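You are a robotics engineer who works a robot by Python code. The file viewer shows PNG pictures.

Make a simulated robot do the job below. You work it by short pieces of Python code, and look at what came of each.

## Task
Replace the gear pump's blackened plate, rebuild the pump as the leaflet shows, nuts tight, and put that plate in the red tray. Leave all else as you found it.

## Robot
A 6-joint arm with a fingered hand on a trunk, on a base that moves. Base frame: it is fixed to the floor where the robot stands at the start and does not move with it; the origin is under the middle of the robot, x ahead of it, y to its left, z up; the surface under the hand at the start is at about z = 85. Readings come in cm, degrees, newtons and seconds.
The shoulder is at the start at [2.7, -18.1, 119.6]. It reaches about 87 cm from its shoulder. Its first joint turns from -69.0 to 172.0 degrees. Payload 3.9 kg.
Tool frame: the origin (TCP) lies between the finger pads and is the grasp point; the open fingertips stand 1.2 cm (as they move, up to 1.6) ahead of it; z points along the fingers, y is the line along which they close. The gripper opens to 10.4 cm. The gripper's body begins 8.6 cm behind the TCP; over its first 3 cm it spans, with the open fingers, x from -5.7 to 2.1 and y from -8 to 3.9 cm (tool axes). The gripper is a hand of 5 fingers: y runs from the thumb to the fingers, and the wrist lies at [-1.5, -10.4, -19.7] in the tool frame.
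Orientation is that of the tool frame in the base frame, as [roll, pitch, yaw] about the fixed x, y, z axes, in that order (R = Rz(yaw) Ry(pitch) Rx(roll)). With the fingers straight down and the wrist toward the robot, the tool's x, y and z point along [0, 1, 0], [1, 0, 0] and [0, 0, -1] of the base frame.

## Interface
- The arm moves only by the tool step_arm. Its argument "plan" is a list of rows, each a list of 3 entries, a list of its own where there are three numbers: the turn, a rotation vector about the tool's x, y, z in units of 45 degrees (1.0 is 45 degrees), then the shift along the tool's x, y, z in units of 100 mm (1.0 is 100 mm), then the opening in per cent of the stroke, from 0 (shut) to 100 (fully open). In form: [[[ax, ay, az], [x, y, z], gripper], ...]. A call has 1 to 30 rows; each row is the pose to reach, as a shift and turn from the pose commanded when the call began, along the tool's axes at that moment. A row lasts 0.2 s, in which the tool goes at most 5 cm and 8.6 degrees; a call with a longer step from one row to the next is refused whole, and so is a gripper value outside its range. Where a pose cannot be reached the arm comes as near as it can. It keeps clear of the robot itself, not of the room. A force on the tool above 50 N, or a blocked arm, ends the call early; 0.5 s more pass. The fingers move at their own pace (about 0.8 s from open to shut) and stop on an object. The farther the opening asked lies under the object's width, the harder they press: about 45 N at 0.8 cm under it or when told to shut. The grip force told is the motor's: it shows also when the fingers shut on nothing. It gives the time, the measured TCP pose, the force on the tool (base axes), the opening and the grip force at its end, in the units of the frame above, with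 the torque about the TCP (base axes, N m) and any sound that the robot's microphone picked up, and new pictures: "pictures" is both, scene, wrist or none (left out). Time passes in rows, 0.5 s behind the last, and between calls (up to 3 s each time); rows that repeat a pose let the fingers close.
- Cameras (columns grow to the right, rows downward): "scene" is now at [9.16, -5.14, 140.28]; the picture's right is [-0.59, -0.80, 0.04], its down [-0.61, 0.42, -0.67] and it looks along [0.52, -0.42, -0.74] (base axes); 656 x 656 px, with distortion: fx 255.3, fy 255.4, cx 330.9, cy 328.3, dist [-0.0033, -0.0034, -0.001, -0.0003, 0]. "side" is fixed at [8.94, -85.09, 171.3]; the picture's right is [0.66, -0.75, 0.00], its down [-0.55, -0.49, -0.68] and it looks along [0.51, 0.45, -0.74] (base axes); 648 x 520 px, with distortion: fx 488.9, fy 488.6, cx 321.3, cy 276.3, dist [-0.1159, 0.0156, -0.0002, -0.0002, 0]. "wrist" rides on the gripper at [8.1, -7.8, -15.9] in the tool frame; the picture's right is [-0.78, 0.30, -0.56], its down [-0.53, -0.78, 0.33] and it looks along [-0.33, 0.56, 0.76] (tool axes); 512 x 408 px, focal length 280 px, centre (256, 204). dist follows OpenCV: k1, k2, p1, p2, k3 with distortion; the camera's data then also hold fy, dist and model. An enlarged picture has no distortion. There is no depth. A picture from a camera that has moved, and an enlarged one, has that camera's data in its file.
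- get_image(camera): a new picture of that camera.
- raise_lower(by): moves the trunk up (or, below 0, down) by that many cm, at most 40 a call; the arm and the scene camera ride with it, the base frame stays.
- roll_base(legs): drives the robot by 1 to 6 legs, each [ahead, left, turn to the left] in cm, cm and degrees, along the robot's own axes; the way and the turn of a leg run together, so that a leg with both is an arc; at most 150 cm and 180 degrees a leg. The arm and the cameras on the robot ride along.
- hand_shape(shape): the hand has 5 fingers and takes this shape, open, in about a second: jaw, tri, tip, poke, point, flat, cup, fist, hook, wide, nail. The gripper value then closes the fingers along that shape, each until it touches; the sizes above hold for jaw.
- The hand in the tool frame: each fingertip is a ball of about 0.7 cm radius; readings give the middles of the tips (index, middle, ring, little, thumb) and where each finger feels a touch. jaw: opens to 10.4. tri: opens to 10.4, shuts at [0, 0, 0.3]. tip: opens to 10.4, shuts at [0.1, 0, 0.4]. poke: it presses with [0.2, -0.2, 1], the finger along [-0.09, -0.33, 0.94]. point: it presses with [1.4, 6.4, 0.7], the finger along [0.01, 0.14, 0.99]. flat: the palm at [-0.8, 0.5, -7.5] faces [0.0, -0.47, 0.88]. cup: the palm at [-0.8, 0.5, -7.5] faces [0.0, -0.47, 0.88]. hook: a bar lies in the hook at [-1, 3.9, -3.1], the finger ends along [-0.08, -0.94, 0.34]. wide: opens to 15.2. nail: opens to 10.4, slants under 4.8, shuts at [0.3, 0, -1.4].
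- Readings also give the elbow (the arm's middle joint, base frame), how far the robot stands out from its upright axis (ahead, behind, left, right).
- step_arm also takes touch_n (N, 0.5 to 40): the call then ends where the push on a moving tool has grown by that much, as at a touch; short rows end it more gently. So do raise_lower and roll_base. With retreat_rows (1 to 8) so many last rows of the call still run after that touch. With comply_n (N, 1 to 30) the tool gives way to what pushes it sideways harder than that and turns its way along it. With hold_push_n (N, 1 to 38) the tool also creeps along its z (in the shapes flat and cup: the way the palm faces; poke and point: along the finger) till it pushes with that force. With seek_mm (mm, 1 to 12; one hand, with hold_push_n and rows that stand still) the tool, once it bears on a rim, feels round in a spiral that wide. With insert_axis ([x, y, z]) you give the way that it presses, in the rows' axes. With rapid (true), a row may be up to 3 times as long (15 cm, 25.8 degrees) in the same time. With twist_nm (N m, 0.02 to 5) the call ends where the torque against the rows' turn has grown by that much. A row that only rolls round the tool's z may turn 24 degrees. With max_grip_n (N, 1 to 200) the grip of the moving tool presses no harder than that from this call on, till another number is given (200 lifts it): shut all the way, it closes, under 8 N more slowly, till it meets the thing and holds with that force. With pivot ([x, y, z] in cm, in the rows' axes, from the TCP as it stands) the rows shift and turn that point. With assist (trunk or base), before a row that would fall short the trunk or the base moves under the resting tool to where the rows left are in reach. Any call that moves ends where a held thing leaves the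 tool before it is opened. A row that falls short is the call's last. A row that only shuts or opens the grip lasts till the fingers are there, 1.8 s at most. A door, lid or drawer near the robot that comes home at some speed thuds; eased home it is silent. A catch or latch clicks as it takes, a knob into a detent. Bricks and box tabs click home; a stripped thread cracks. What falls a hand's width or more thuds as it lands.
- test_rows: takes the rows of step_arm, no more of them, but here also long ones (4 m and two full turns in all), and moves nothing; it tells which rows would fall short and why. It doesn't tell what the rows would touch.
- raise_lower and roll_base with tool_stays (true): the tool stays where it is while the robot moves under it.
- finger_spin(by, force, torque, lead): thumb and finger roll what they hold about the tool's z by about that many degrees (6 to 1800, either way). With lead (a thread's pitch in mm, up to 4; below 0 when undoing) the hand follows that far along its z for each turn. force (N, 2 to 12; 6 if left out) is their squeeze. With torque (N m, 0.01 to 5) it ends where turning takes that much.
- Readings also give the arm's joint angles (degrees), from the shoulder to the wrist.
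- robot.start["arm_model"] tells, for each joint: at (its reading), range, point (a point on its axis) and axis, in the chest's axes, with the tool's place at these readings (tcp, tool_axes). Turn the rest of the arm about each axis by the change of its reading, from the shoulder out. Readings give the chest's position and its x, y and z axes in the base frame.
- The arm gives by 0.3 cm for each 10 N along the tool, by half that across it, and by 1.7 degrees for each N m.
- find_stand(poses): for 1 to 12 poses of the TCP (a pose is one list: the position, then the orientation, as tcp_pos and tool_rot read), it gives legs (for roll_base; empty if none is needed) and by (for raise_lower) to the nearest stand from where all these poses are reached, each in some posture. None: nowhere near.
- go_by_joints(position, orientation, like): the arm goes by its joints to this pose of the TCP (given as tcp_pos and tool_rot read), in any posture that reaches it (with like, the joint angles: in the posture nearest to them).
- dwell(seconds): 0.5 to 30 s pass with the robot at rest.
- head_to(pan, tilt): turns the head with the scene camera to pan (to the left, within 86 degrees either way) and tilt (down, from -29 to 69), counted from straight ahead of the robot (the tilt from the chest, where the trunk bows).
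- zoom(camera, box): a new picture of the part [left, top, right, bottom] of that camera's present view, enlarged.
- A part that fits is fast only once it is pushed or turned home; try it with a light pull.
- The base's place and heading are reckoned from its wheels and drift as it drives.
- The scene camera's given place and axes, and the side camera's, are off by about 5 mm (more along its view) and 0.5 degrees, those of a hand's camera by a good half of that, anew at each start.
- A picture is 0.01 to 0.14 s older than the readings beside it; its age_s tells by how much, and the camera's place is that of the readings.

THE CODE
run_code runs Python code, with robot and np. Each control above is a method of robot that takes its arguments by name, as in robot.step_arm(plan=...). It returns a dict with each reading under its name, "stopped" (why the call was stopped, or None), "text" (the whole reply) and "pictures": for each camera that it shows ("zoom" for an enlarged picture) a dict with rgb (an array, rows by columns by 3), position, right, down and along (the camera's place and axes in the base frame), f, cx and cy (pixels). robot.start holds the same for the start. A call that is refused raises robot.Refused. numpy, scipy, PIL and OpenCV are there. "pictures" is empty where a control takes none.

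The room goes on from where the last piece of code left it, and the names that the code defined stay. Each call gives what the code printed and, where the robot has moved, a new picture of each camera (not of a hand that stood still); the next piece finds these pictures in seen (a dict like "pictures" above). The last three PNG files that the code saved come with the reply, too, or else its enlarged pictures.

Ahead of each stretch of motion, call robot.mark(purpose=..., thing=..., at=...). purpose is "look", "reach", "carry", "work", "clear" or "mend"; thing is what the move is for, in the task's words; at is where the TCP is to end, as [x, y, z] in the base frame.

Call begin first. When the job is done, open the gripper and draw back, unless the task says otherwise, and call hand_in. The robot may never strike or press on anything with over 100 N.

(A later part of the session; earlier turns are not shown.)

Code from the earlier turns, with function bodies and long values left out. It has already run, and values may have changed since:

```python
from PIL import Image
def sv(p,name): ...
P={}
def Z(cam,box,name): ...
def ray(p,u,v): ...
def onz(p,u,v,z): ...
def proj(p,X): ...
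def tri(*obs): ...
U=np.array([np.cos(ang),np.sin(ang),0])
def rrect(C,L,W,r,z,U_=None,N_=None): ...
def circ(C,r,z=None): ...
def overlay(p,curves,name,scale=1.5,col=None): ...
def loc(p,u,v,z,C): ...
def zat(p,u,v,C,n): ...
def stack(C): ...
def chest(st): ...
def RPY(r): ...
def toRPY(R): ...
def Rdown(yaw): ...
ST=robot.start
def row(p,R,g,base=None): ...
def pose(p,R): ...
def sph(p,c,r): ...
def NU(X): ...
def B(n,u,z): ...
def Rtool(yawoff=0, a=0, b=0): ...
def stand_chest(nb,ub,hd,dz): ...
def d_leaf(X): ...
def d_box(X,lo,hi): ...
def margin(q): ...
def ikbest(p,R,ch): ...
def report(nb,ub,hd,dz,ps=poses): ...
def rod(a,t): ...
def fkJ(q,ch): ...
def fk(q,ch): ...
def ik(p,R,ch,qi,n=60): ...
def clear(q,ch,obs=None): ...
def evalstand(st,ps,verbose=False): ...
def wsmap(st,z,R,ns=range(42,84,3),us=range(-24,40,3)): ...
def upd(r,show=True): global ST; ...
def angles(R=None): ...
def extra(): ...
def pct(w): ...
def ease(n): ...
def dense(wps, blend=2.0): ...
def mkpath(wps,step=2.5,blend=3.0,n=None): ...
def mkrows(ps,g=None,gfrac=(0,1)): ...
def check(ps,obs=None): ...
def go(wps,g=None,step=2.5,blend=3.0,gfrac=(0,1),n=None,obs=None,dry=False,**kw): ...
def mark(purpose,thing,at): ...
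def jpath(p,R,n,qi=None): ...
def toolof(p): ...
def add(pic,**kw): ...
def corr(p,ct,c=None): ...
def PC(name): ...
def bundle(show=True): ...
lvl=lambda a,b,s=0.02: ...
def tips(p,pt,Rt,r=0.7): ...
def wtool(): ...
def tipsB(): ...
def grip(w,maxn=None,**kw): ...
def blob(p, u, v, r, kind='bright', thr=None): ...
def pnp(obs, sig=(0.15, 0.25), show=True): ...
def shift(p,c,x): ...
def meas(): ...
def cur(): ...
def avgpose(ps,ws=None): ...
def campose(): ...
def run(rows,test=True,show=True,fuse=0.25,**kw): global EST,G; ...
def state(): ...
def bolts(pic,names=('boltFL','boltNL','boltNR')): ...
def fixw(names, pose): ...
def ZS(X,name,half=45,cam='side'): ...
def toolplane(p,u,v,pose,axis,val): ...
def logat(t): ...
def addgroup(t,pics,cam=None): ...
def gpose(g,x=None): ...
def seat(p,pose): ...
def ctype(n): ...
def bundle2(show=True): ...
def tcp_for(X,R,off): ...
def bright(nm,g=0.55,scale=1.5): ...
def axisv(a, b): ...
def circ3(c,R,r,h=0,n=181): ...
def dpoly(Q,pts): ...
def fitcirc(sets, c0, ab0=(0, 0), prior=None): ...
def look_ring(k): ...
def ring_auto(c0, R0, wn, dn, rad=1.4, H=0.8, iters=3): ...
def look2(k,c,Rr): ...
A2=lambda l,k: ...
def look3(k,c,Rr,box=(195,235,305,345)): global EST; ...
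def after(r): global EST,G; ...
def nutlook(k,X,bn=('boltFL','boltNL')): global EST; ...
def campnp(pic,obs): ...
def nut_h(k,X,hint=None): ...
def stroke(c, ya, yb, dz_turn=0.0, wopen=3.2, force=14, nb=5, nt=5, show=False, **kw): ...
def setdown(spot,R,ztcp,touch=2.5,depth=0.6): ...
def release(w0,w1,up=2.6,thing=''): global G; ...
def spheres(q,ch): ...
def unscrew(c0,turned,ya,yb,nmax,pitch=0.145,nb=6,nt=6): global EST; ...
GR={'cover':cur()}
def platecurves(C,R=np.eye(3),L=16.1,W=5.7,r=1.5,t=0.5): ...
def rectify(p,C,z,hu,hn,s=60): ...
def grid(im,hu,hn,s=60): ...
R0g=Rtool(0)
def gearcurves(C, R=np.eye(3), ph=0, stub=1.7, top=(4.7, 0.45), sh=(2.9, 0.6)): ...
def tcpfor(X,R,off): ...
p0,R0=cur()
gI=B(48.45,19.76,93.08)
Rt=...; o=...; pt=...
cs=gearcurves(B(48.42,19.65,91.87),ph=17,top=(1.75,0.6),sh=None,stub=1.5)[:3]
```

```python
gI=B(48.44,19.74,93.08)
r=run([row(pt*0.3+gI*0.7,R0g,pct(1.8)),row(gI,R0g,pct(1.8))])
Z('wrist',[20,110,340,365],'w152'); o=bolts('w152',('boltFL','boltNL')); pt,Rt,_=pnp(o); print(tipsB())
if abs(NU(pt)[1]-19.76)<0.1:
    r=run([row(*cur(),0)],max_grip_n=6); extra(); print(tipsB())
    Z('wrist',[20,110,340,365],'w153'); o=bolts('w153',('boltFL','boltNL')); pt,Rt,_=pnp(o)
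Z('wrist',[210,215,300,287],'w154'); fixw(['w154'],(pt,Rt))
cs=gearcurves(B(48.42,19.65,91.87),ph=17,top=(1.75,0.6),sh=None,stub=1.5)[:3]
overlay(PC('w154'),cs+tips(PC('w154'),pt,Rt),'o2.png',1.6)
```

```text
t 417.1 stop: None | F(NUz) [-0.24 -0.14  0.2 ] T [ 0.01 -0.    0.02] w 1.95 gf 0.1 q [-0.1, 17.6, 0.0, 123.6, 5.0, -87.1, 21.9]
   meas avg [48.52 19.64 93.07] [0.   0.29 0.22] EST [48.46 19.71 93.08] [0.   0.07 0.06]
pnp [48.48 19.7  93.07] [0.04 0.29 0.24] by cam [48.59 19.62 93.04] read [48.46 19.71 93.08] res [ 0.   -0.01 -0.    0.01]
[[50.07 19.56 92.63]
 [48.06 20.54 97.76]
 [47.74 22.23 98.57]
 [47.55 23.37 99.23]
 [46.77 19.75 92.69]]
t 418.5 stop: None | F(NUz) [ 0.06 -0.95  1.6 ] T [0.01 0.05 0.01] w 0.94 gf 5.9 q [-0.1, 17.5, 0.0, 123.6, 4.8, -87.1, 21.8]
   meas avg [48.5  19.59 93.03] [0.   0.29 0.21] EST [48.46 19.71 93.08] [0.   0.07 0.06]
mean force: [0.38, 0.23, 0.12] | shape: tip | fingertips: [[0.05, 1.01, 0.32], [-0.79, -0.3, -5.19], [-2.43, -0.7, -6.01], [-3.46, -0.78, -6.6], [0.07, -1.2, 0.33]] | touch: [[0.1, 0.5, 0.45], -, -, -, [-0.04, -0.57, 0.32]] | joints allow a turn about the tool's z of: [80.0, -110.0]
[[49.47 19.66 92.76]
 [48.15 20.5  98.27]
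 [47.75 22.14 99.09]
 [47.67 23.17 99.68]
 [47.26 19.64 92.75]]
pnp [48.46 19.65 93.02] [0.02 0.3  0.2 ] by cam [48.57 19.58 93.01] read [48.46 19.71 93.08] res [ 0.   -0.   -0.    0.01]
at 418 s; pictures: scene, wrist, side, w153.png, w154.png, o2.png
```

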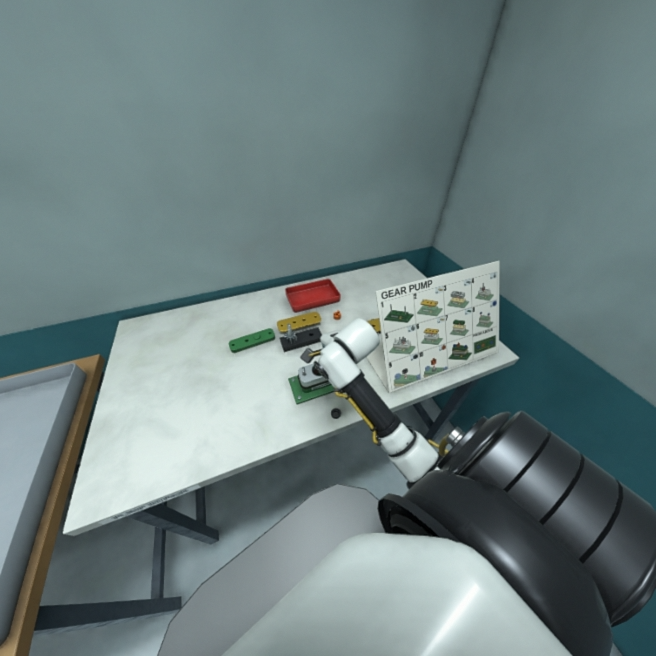

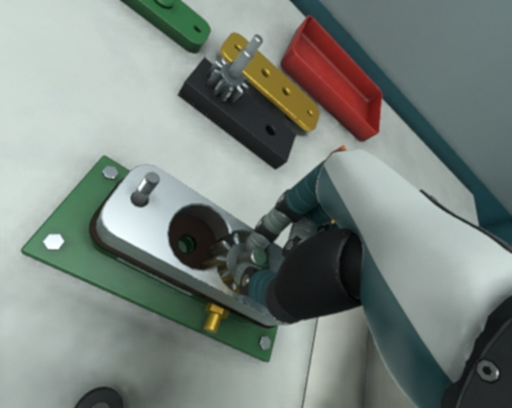

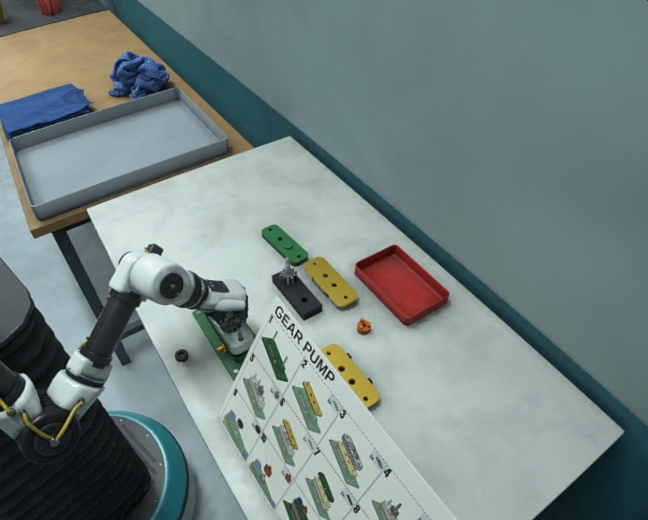

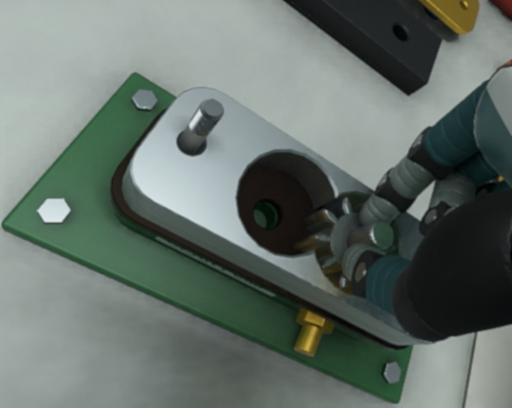

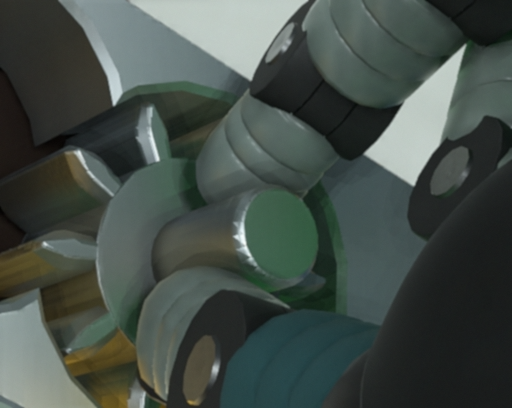

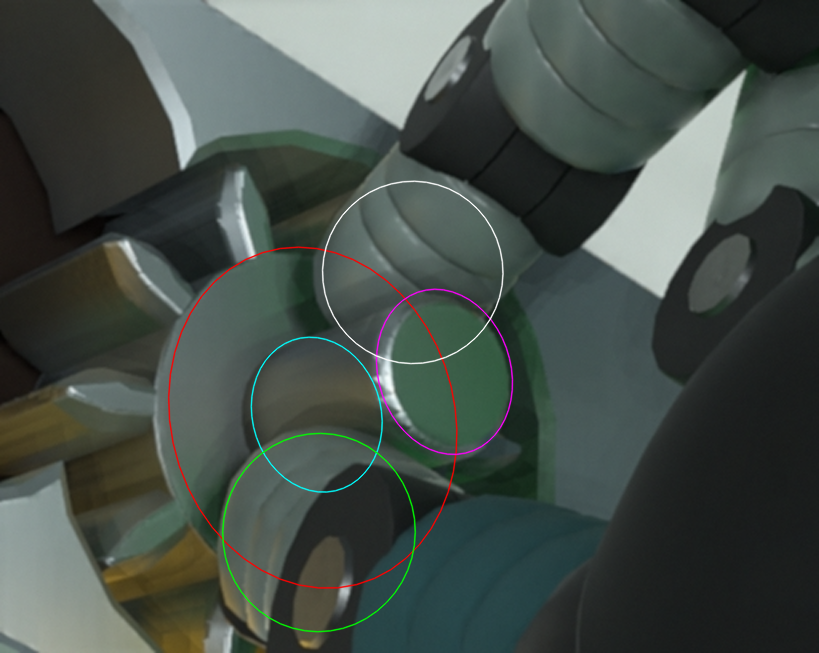

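```python
GR['idler']=(pt,Rt); mark('carry','idler gear',B(66.47,19.2,91)); p0,R0=cur()
r=run([row(p0+[0,0,z],R0,0) for z in (0.02,0.1,0.3,0.6,0.9,1.0)],max_grip_n=11); extra()
Z('wrist',[20,110,340,365],'w155'); o=bolts('w155',('boltFL','boltNL')); pt,Rt,_=pnp(o)
Z('wrist',[210,215,300,287],'w156'); ZS(B(48.4,19.6,93.5),'d156',20)
```

```text
t 420.2 stop: None | F(NUz) [ 1.42 -4.   -1.1 ] T [-0.01  0.02  0.03] w 0.54 gf 10.8 q [0.7, 17.9, 0.0, 124.9, 5.4, -89.1, 22.1]
   meas avg [48.43 19.54 94.1 ] [0.07 0.21 0.25] EST [48.46 19.71 94.08] [0.   0.07 0.06]
shape: tip | fingertips: [[0.28, 0.48, 0.29], [-0.76, -0.19, -5.83], [-2.56, -0.35, -6.56], [-3.76, -0.51, -6.98], [0.27, -0.61, 0.11]] | touch: [[-0.35, 0.53, 0.86], -, -, -, [-0.28, -0.61, 0.75]] | joints allow a turn about the tool's z of: [80.0, -110.0]
pnp [48.46 19.52 94.13] [0.03 0.18 0.24] by cam [48.44 19.52 94.07] read [48.46 19.71 94.08] res [-0.   -0.01  0.    0.01]
at 420 s; pictures: scene, wrist, side, w155.png, w156.png, d156.png
```

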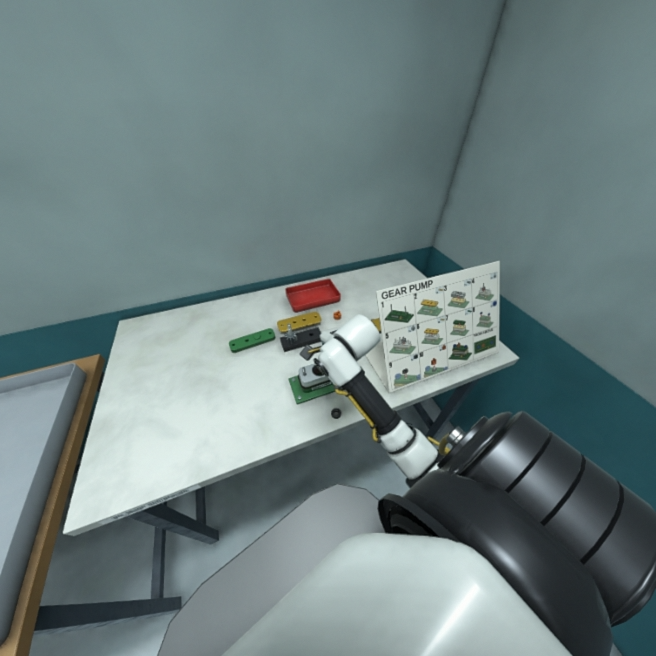

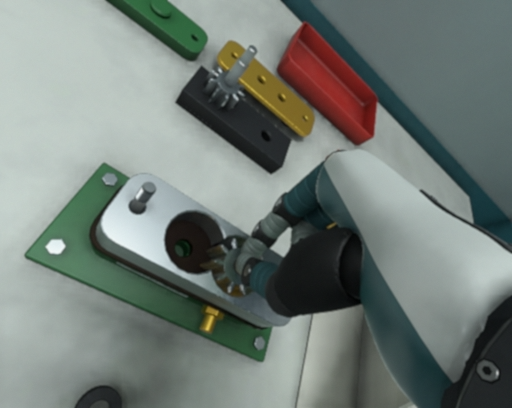

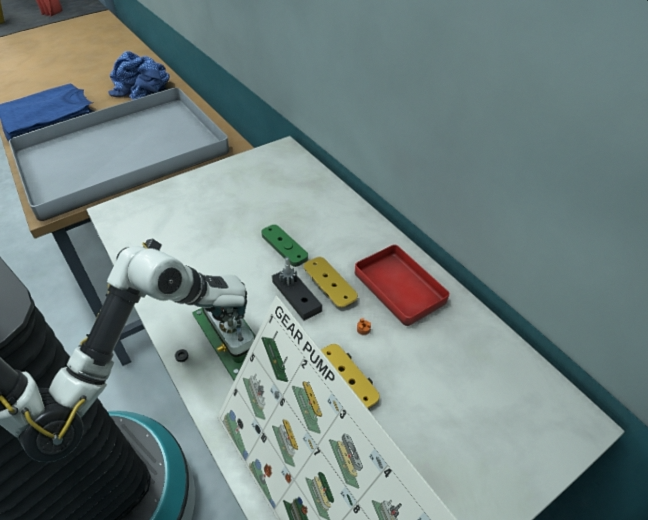

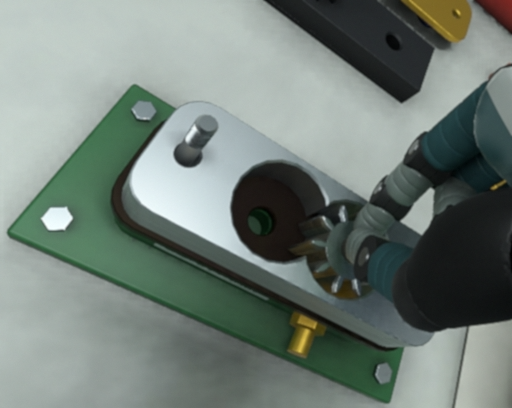

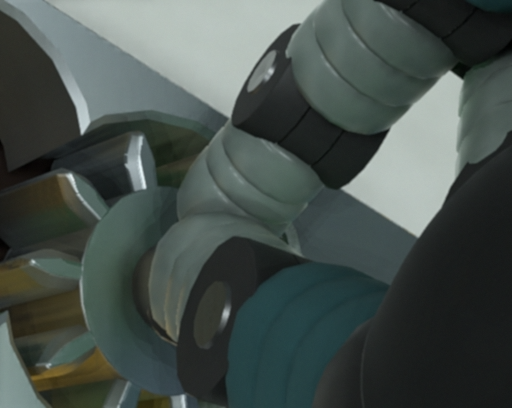

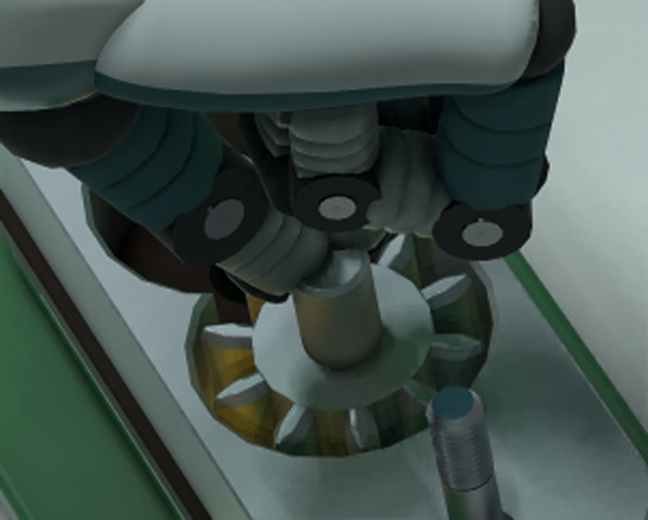

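```python
p0,R0=cur(); gH=B(48.37,17.8,91.15); Rg=Rtool(0.35); mark('reach','housing',gH)
hov=B(48.37,17.8,96.3)
r=run([row(p0,R0,pct(1.6)),row(p0+[0,0,0.3],R0,pct(3)),row(p0+[0,0,1.2]-0.3*U,R0,pct(4.5)),row(hov*0.7+(p0+[0,0,1.9])*0.3,Rg,pct(6)),row(hov,Rg,pct(7))])
r=robot.hand_shape(shape='tri'); upd(r); G=100
Z('wrist',[40,160,300,368],'w157'); o=bolts('w157',('boltFL','boltNL')); pt,Rt,_=pnp(o); EST=avgpose([(pt,Rt),cur()],[0.7,0.3])
r=go([(gH,Rg)],g=pct(6.3),n=8,touch_n=6); extra()
Z('wrist',[40,130,340,370],'w158'); o=bolts('w158',('boltFL','boltNL')); pt,Rt,_=pnp(o); print(tipsB()); ZS(B(48.4,19.6,92.5),'d158',30)
```

```text
t 422.8 stop: None | F(NUz) [-0.32 -0.02  0.7 ] T [-0.01  0.02 -0.02] w 7.2 gf 0.0 q [4.8, 12.8, 0.0, 126.6, 2.1, -94.9, 18.2]
   meas avg [48.32 17.78 96.38] [0.71 0.24 0.17] EST [48.36 17.8  96.32] [0.44 0.06 0.04]
t 423.7 stop: None | F(NUz) [-0.54 -0.48  0.  ] T [ 0.02 -0.01  0.01] w 9.49 gf 0.1 q [4.8, 12.8, 0.0, 126.6, 2.1, -94.9, 18.2]
pnp [48.32 17.73 96.35] [0.62 0.26 0.12] by cam [48.32 17.76 96.35] read [48.36 17.8  96.32] res [ 0.  0. -0. -0.]
check: margin 18.4 max dq 1.9 {'leaf': (10.2, 'palm'), 'pump': (-0.4, 'palm'), 'table': (9.9, 'palm'), 'col': (2.0, 'elbow')} q end [  0.  11.   0. 120.   1. -84.  18.]
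t 427.1 stop: None | F(NUz) [-0.35 -0.94 -0.5 ] T [-0.01  0.01  0.03] w 6.43 gf 6.0 q [0.2, 11.0, 0.0, 120.7, -0.1, -84.7, 18.2]
   meas avg [48.47 17.82 91.07] [0.12 0.19 0.05] EST [48.4  17.8  91.13] [0.29 0.05 0.01]
shape: tri | fingertips: [[0.92, 4.03, 0.39], [-0.85, 3.77, 0.4], [-2.49, -0.73, -5.57], [-3.61, -0.89, -6.18], [0.03, -3.94, 0.27]] | joints allow a turn about the tool's z of: [90.0, -110.0]
pnp [48.44 17.79 91.08] [0.1  0.17 0.  ] by cam [48.44 17.8  91.08] read [48.4  17.8  91.13] res [-0. -0.  0.  0.]
[[52.42 16.86 90.74]
 [52.17 18.64 90.73]
 [47.68 20.29 96.7 ]
 [47.52 21.41 97.31]
 [44.46 17.79 90.86]]
at 427 s; pictures: scene, wrist, side, w157.png, w158.png, d158.png
```

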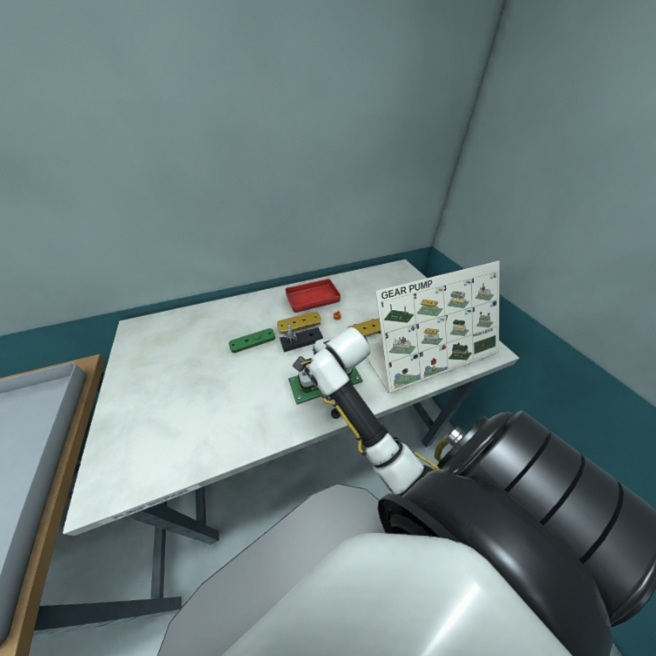

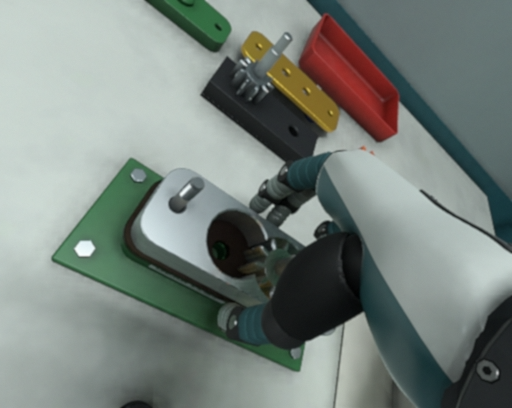

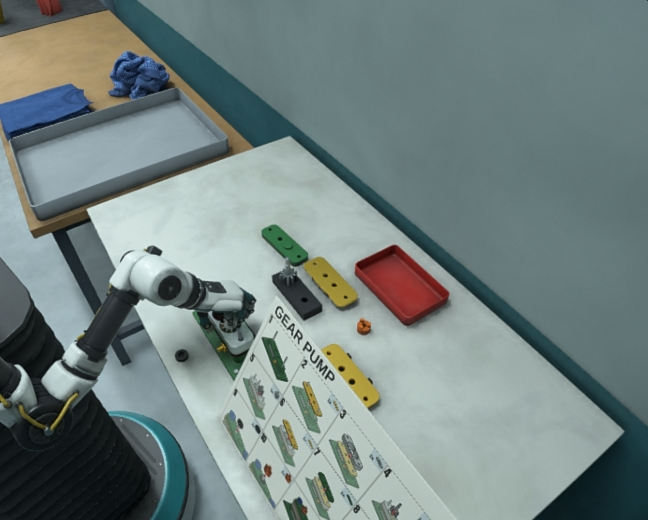

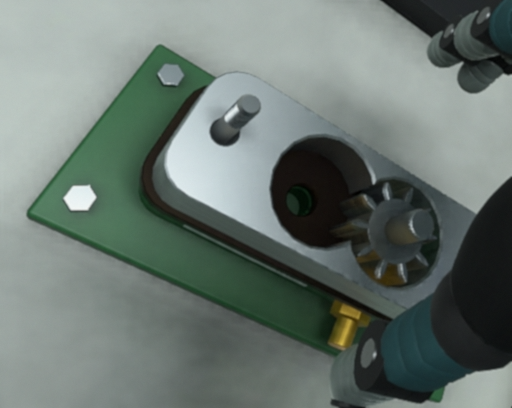

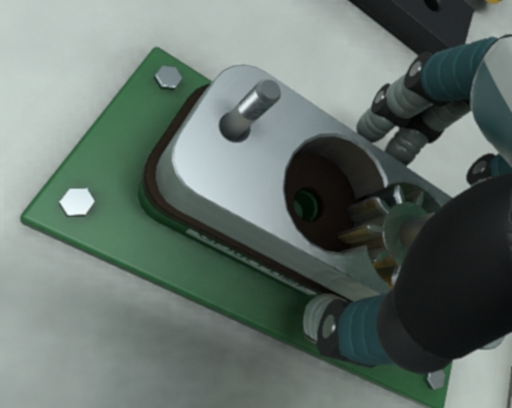

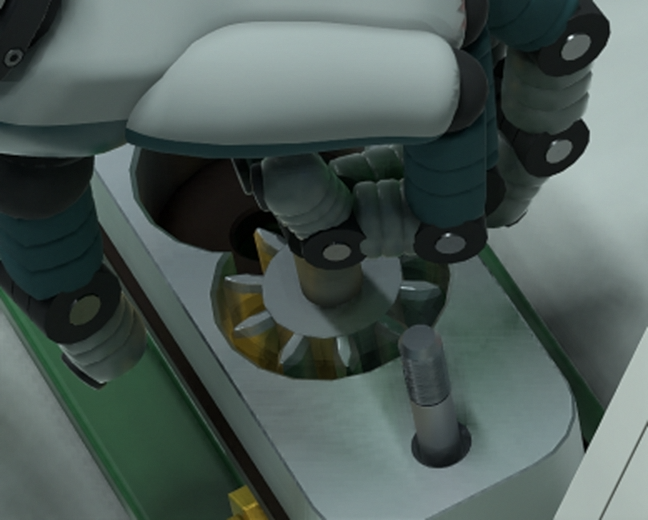

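```python
r=run([row(gH,Rg,pct(6.0)),row(gH,Rg,0)],max_grip_n=26); extra()
Z('wrist',[40,130,340,370],'w159'); o=bolts('w159',('boltFL','boltNL')); pt,Rt,_=pnp(o); GR['housing']=(pt,Rt)
mark('carry','housing',B(64,-0.5,86.8)); p0,R0=cur()
r=run([row(p0+[0,0,z],Rg,0) for z in (0.02,0.15,0.5,0.9,1.2)],touch_n=18); extra()
Z('wrist',[40,130,340,370],'w160'); ZS(B(48.4,19.6,92.5),'d160',30)
```

```text
t 428.3 stop: None | F(NUz) [0.71 0.33 1.6 ] T [-0.08 -0.16 -0.02] w 4.51 gf 25.8 q [0.3, 11.0, 0.0, 120.8, -0.2, -84.7, 18.2]
   meas avg [48.44 17.66 91.2 ] [0.12 0.14 0.21] EST [48.39 17.77 91.16] [0.29 0.04 0.05]
shape: tri | fingertips: [[0.92, 2.91, 0.35], [-0.87, 3.05, 0.41], [-2.49, -0.73, -5.57], [-3.61, -0.89, -6.18], [-0.02, -3.03, 0.36]] | touch: [[0.82, 2.52, 0.45], [-0.89, 2.6, 0.26], -, -, [0.03, -2.7, 0.24]] | joints allow a turn about the tool's z of: [90.0, -110.0]
pnp [48.44 17.76 91.13] [0.1  0.21 0.21] by cam [48.45 17.67 91.15] read [48.39 17.77 91.16] res [ 0.  0.  0. -0.]
t 429.9 stop: None | F(NUz) [ 1.4  -0.17 -3.6 ] T [ 0.01  0.02 -0.09] w 3.68 gf 26.3 q [1.3, 11.4, 0.0, 122.2, 0.5, -87.7, 18.4]
   meas avg [48.37 17.72 92.33] [ 0.   -0.07 -0.33] EST [48.39 17.77 92.36] [ 0.35 -0.   -0.  ]
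shape: tri | fingertips: [[0.92, 2.82, 0.46], [-0.74, 2.84, 0.45], [-2.52, -0.44, -6.62], [-3.7, -0.5, -7.14], [0.07, -2.69, 0.28]] | touch: [[0.94, 2.68, 0.36], [-0.54, 2.73, 0.87], -, -, [0.14, -2.66, 0.22]] | joints allow a turn about the tool's z of: [80.0, -110.0]
at 430 s; pictures: scene, wrist, side, w159.png, w160.png, d160.png
```

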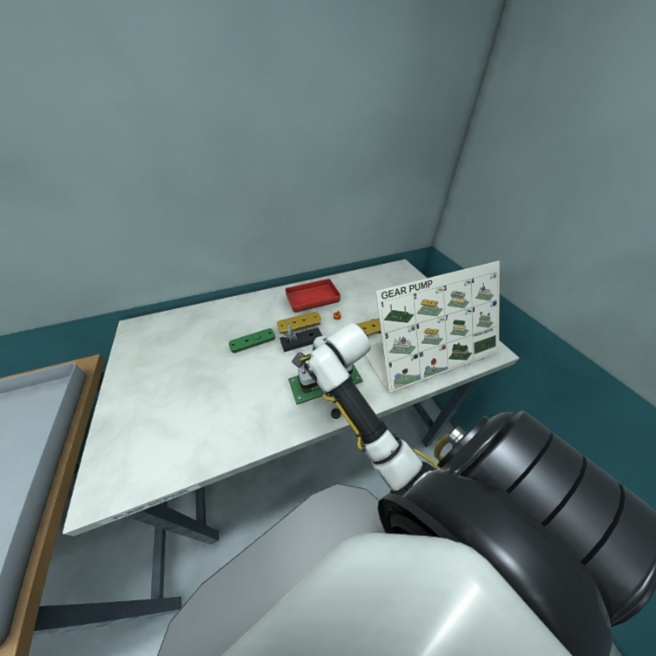

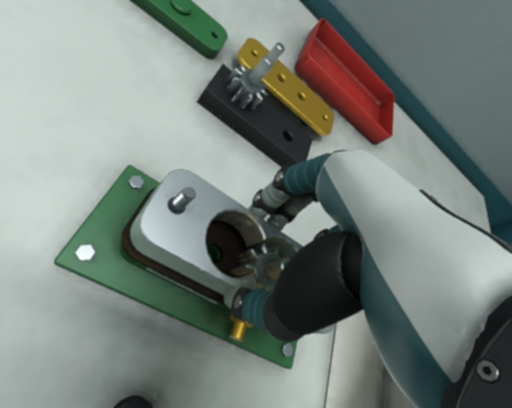

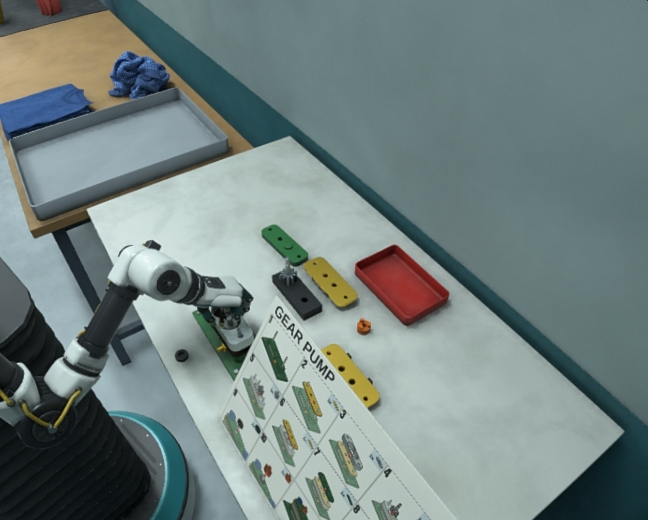

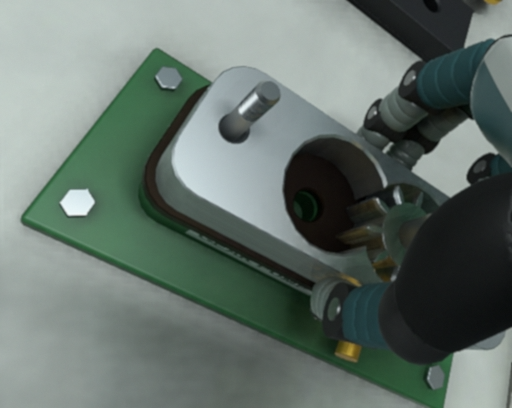

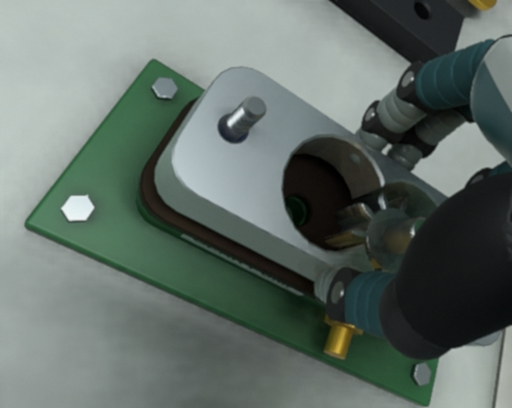

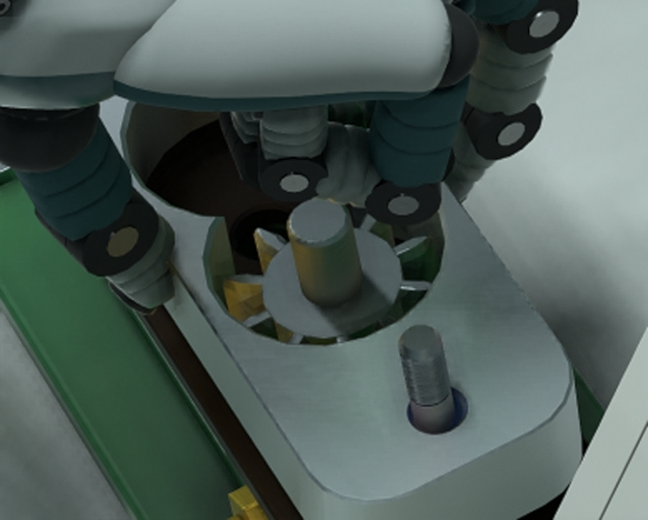

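```python
r=go([(B(48.39,17.78,97.9),Rg)],n=10,touch_n=7,max_grip_n=20); extra()
Z('wrist',[40,130,340,370],'w161'); ZS(B(48.4,18,94),'d161',45)
```

```text
check: margin 16.8 max dq 1.6 {'leaf': (10.1, 'palm'), 'pump': (0.8, 'palm'), 'table': (11.3, 'palm'), 'col': (2.2, 'upper')} q end [  7.  14.   0. 127.   3. -98.  19.]
t 432.2 stop: stopped in row 7: the force on the tool changed by as much as was asked; the commanded pose now lies on the row's line, as far along as the tool got | F(NUz) [ 0.58 -3.26 -3.1 ] T [ 0.01 -0.01 -0.04] w 3.77 gf 20.0 q [4.0, 12.8, 0.0, 125.5, 2.0, -93.5, 18.8]
   meas avg [48.4  17.73 95.39] [ 0.05 -0.04 -0.27] EST [48.4  17.73 95.39] [ 0.05 -0.04 -0.27]
shape: tri | fingertips: [[0.92, 2.82, 0.46], [-0.77, 2.78, 0.43], [-2.49, -0.37, -6.68], [-3.7, -0.5, -7.14], [0.14, -2.79, 0.26]] | touch: [[0.92, 2.72, 0.47], [-0.7, 2.76, 0.69], -, -, [0.1, -2.57, 0.35]] | joints allow a turn about the tool's z of: [80.0, -110.0] | stopped in row 7: the force on the tool changed by as much as was asked; the commanded pose now lies on the row's line, as far along as the tool got
at 432 s; pictures: scene, wrist, side, w161.png, d161.png
```

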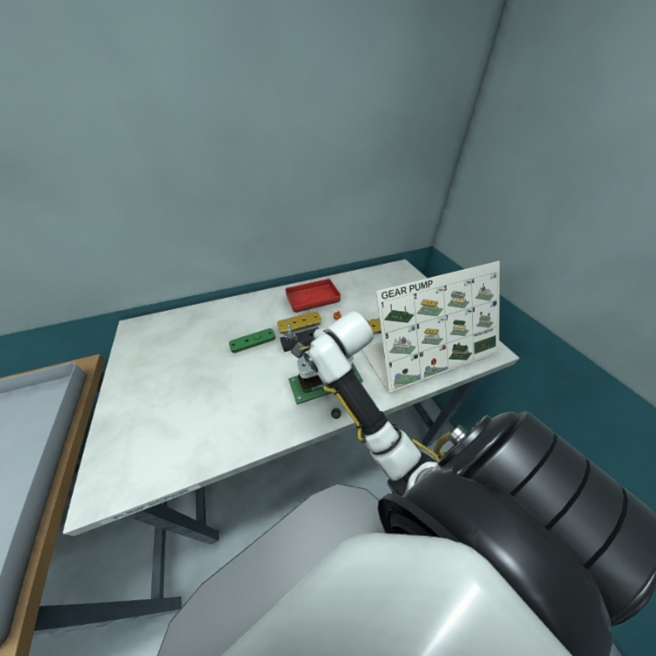

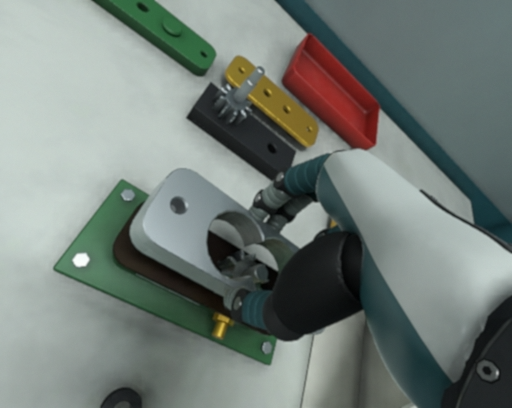

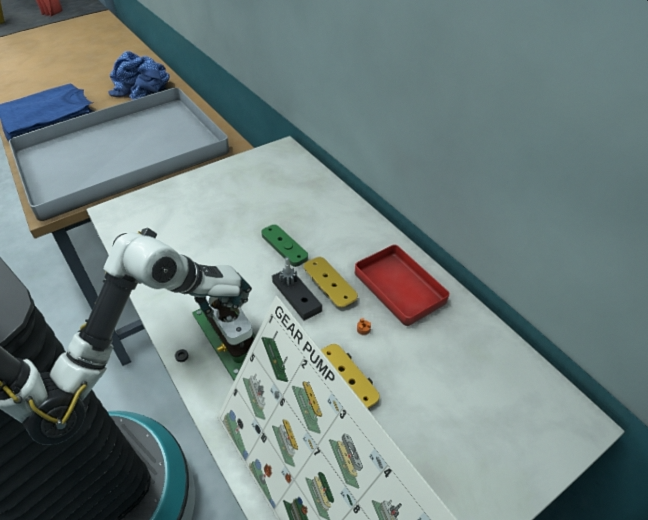

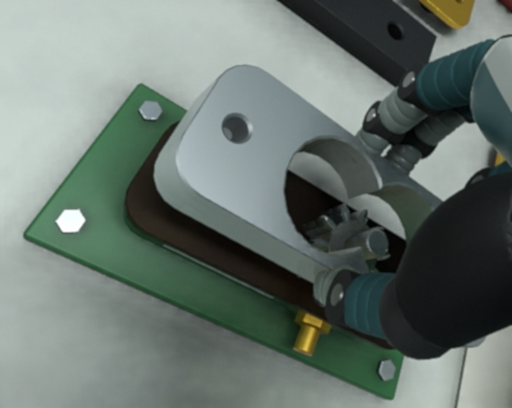

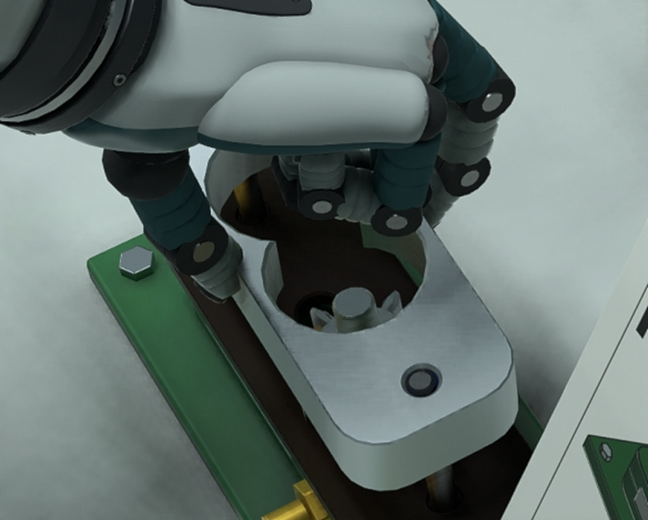

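```python
p0,R0=cur()
r=go([(p0-0.07*U+[0,0,0.4],R0),(p0-0.1*U+[0,0,2.7],R0)],n=7,blend=0.2,touch_n=9); extra()
Z('wrist',[40,130,340,370],'w162'); ZS(B(48.4,18,94),'d162',45)
```

```text
check: margin 16.4 max dq 1.1 {'leaf': (10.2, 'palm'), 'pump': (3.7, 'palm'), 'table': (14.4, 'palm'), 'col': (2.5, 'upper')} q end [  8.  13.   0. 127.   3. -99.  19.]
t 433.5 stop: stopped in row 4: the force on the tool changed by as much as was asked; the commanded pose now lies on the row's line, as far along as the tool got | F(NUz) [ 0.66 -1.   -4.  ] T [-0.02  0.01 -0.03] w 3.81 gf 19.8 q [4.4, 12.6, 0.0, 125.7, 1.8, -94.0, 18.7]
   meas avg [48.38 17.73 95.68] [ 0.02 -0.02 -0.24] EST [48.38 17.73 95.68] [ 0.02 -0.02 -0.24]
shape: tri | fingertips: [[0.92, 2.82, 0.46], [-0.77, 2.78, 0.43], [-2.49, -0.37, -6.68], [-3.7, -0.5, -7.14], [0.12, -2.88, 0.35]] | touch: [[0.88, 2.57, 0.39], [-0.76, 2.66, 0.63], -, -, [-0.04, -2.6, 0.3]] | joints allow a turn about the tool's z of: [80.0, -110.0] | stopped in row 4: the force on the tool changed by as much as was asked; the commanded pose now lies on the row's line, as far along as the tool got
at 434 s; pictures: scene, wrist, side, w162.png, d162.png
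```

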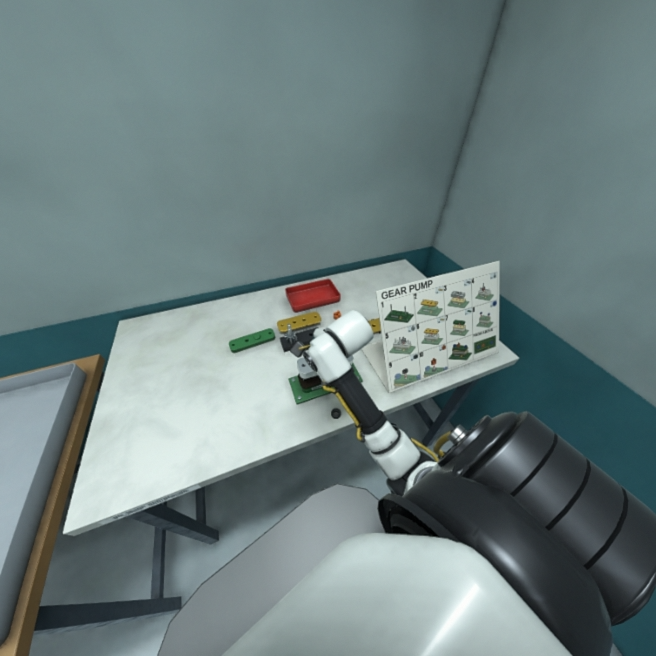

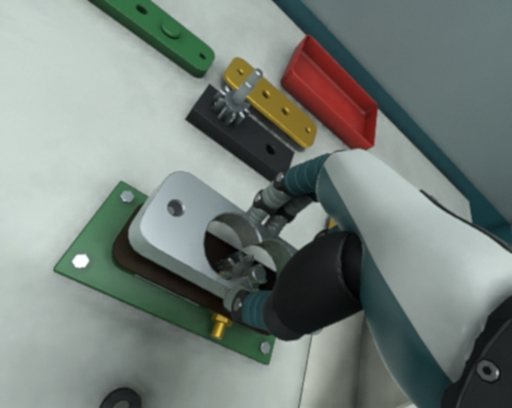

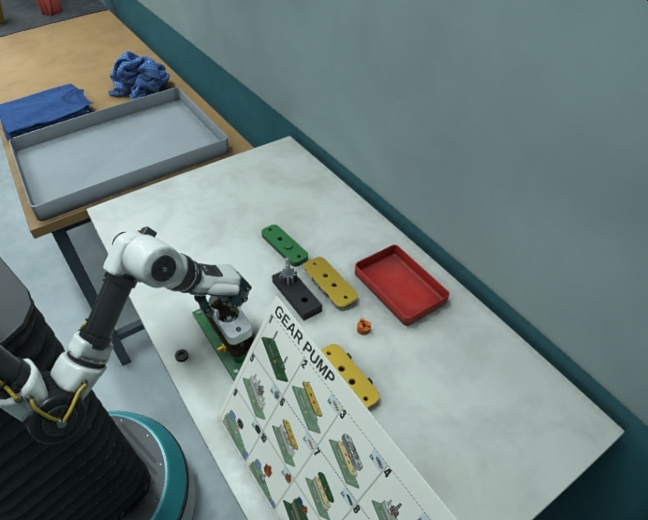

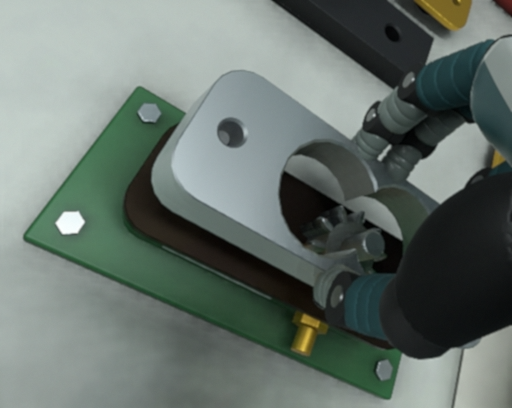

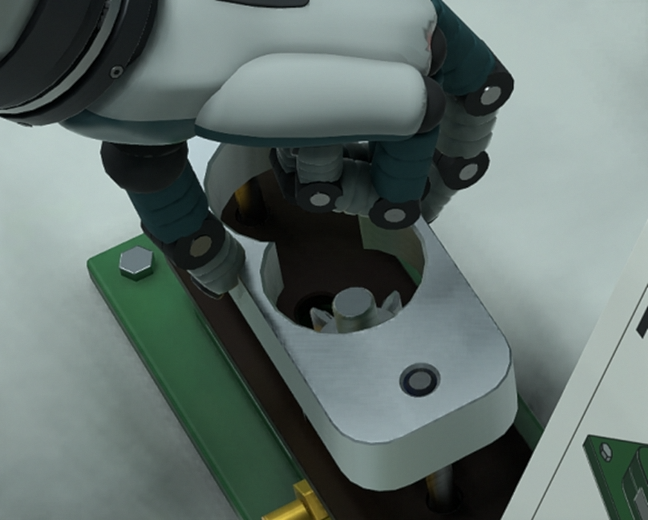

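```python
def housecurves(C,R=np.eye(3),t=2.47):
    base=[rrect([0,0,0],15.3,5.25,1.3,0),rrect([0,0,0],15.3,5.25,1.3,-t)]+[circ(U*u,rr) for u,rr in ((-6.3,.55),(-1.8,2.27),(1.8,2.27),(6.3,.55))]
    return [np.array(C)+(R@c.T).T for c in base]
o=bolts('w162',('boltFL','boltNL','boltNR')); pt,Rt,_=pnp(o); fixw(['w162'],(pt,Rt))
studs=[circ(B(48.36,11.49,94.86),0.4),circ(B(48.45,24.08,94.86),0.4)]
ZS(B(48.4,22.5,94),'d163',18)
overlay(PC('w162'),housecurves(B(48.39,17.78,96.18))+studs,'o2.png',1.6); overlay(PC('d162'),housecurves(B(48.39,17.78,96.18))+studs,'o1.png',1.5)
```

```text
pnp [48.39 17.76 95.65] [ 0.03 -0.02 -0.25] by cam [48.39 17.64 95.66] read [48.38 17.73 95.68] res [ 0.   -0.    0.    0.01 -0.   -0.  ]
at 434 s; pictures: d163.png, o2.png, o1.png
```

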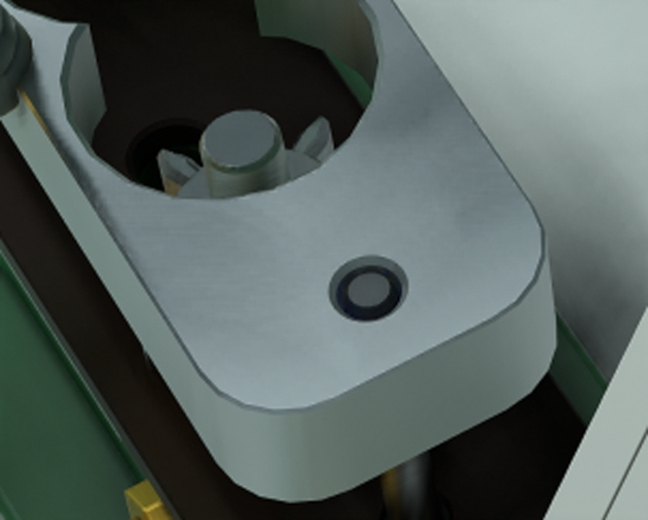

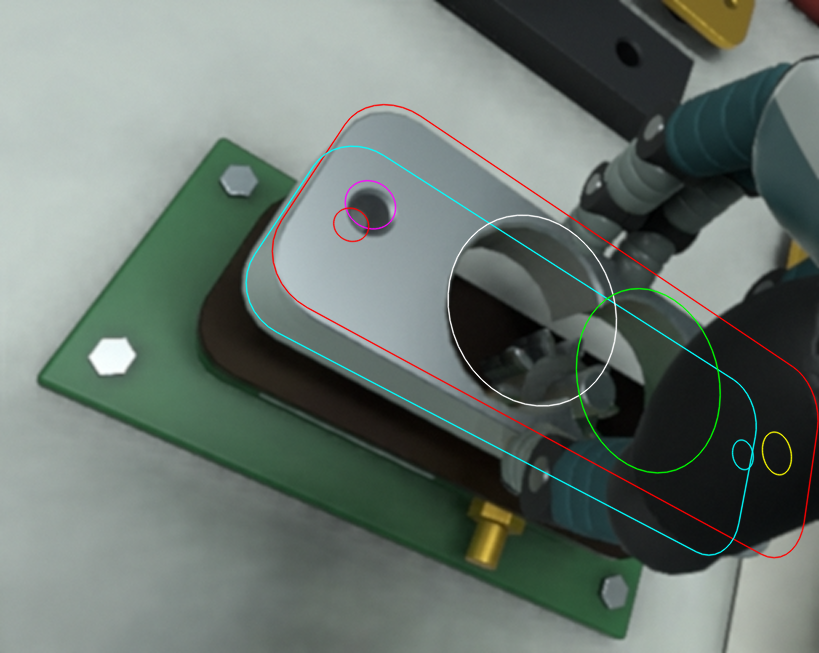

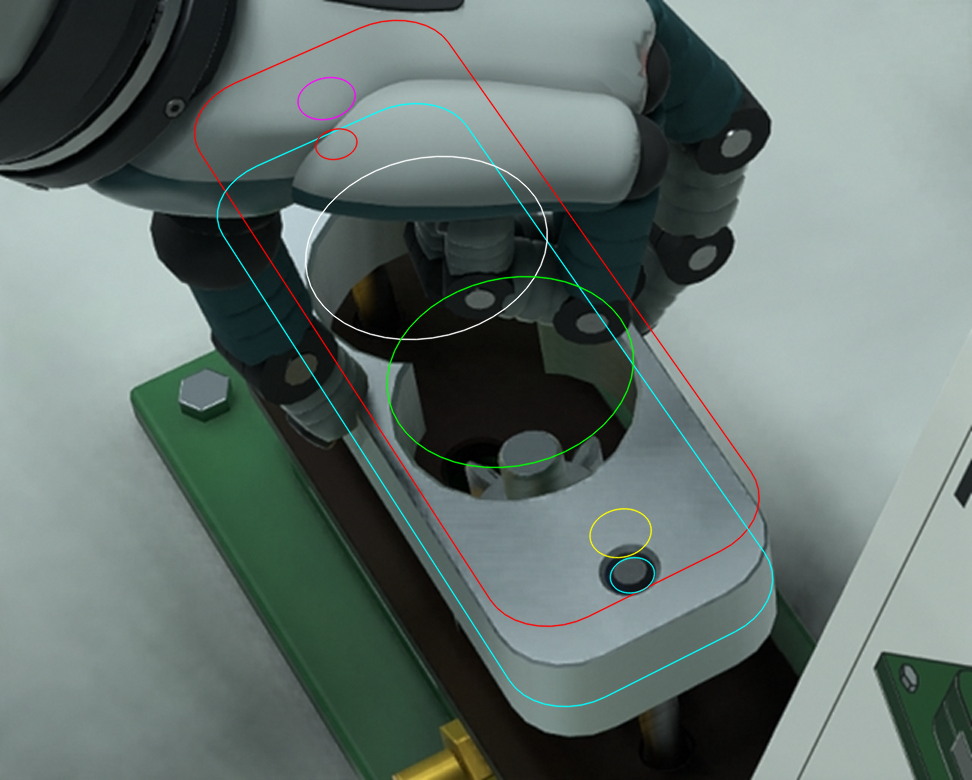

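```python
mark('mend','housing',B(48.39,17.76,91.2)); p0,R0=cur(); Ra=Rtool(0.15,3.0,0)
r=go([(p0+[0,0,-0.6],Ra),(B(48.39,17.75,93),Ra),(B(48.39,17.76,91.6),Rtool(0.15,2,0))],n=14,blend=0.3,touch_n=7); extra()
Z('wrist',[40,130,340,370],'w164'); ZS(B(48.4,18,92),'d164',45)
overlay(PC('d164'),housecurves(B(48.39,17.78,91.92))+studs,'o1.png',1.5)
```

```text
check: margin 19.1 max dq 1.6 {'leaf': (10.2, 'palm'), 'pump': (-0.1, 'palm'), 'table': (10.4, 'palm'), 'col': (0.4, 'elbow')} q end [  2.   9.   0. 120.  -3. -86.  16.]
t 437.0 stop: stopped in row 14: the force on the tool changed by as much as was asked; the commanded pose now lies on the row's line, as far along as the tool got | F(NUz) [2.99 1.9  5.  ] T [-0.34  0.2   0.1 ] w 3.85 gf 19.6 q [1.5, 9.1, 0.0, 121.1, -3.3, -86.5, 15.5]
   meas avg [48.48 17.77 91.93] [0.36 2.37 0.42] EST [48.48 17.77 91.93] [0.36 2.37 0.42]
shape: tri | fingertips: [[0.88, 2.75, 0.51], [-0.77, 2.78, 0.43], [-2.49, -0.37, -6.68], [-3.7, -0.5, -7.14], [0.16, -2.75, 0.27]] | joints allow a turn about the tool's z of: [30.0, -110.0] | stopped in row 14: the force on the tool changed by as much as was asked; the commanded pose now lies on the row's line, as far along as the tool got
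at 437 s; pictures: scene, wrist, side, w164.png, d164.png, o1.png
```

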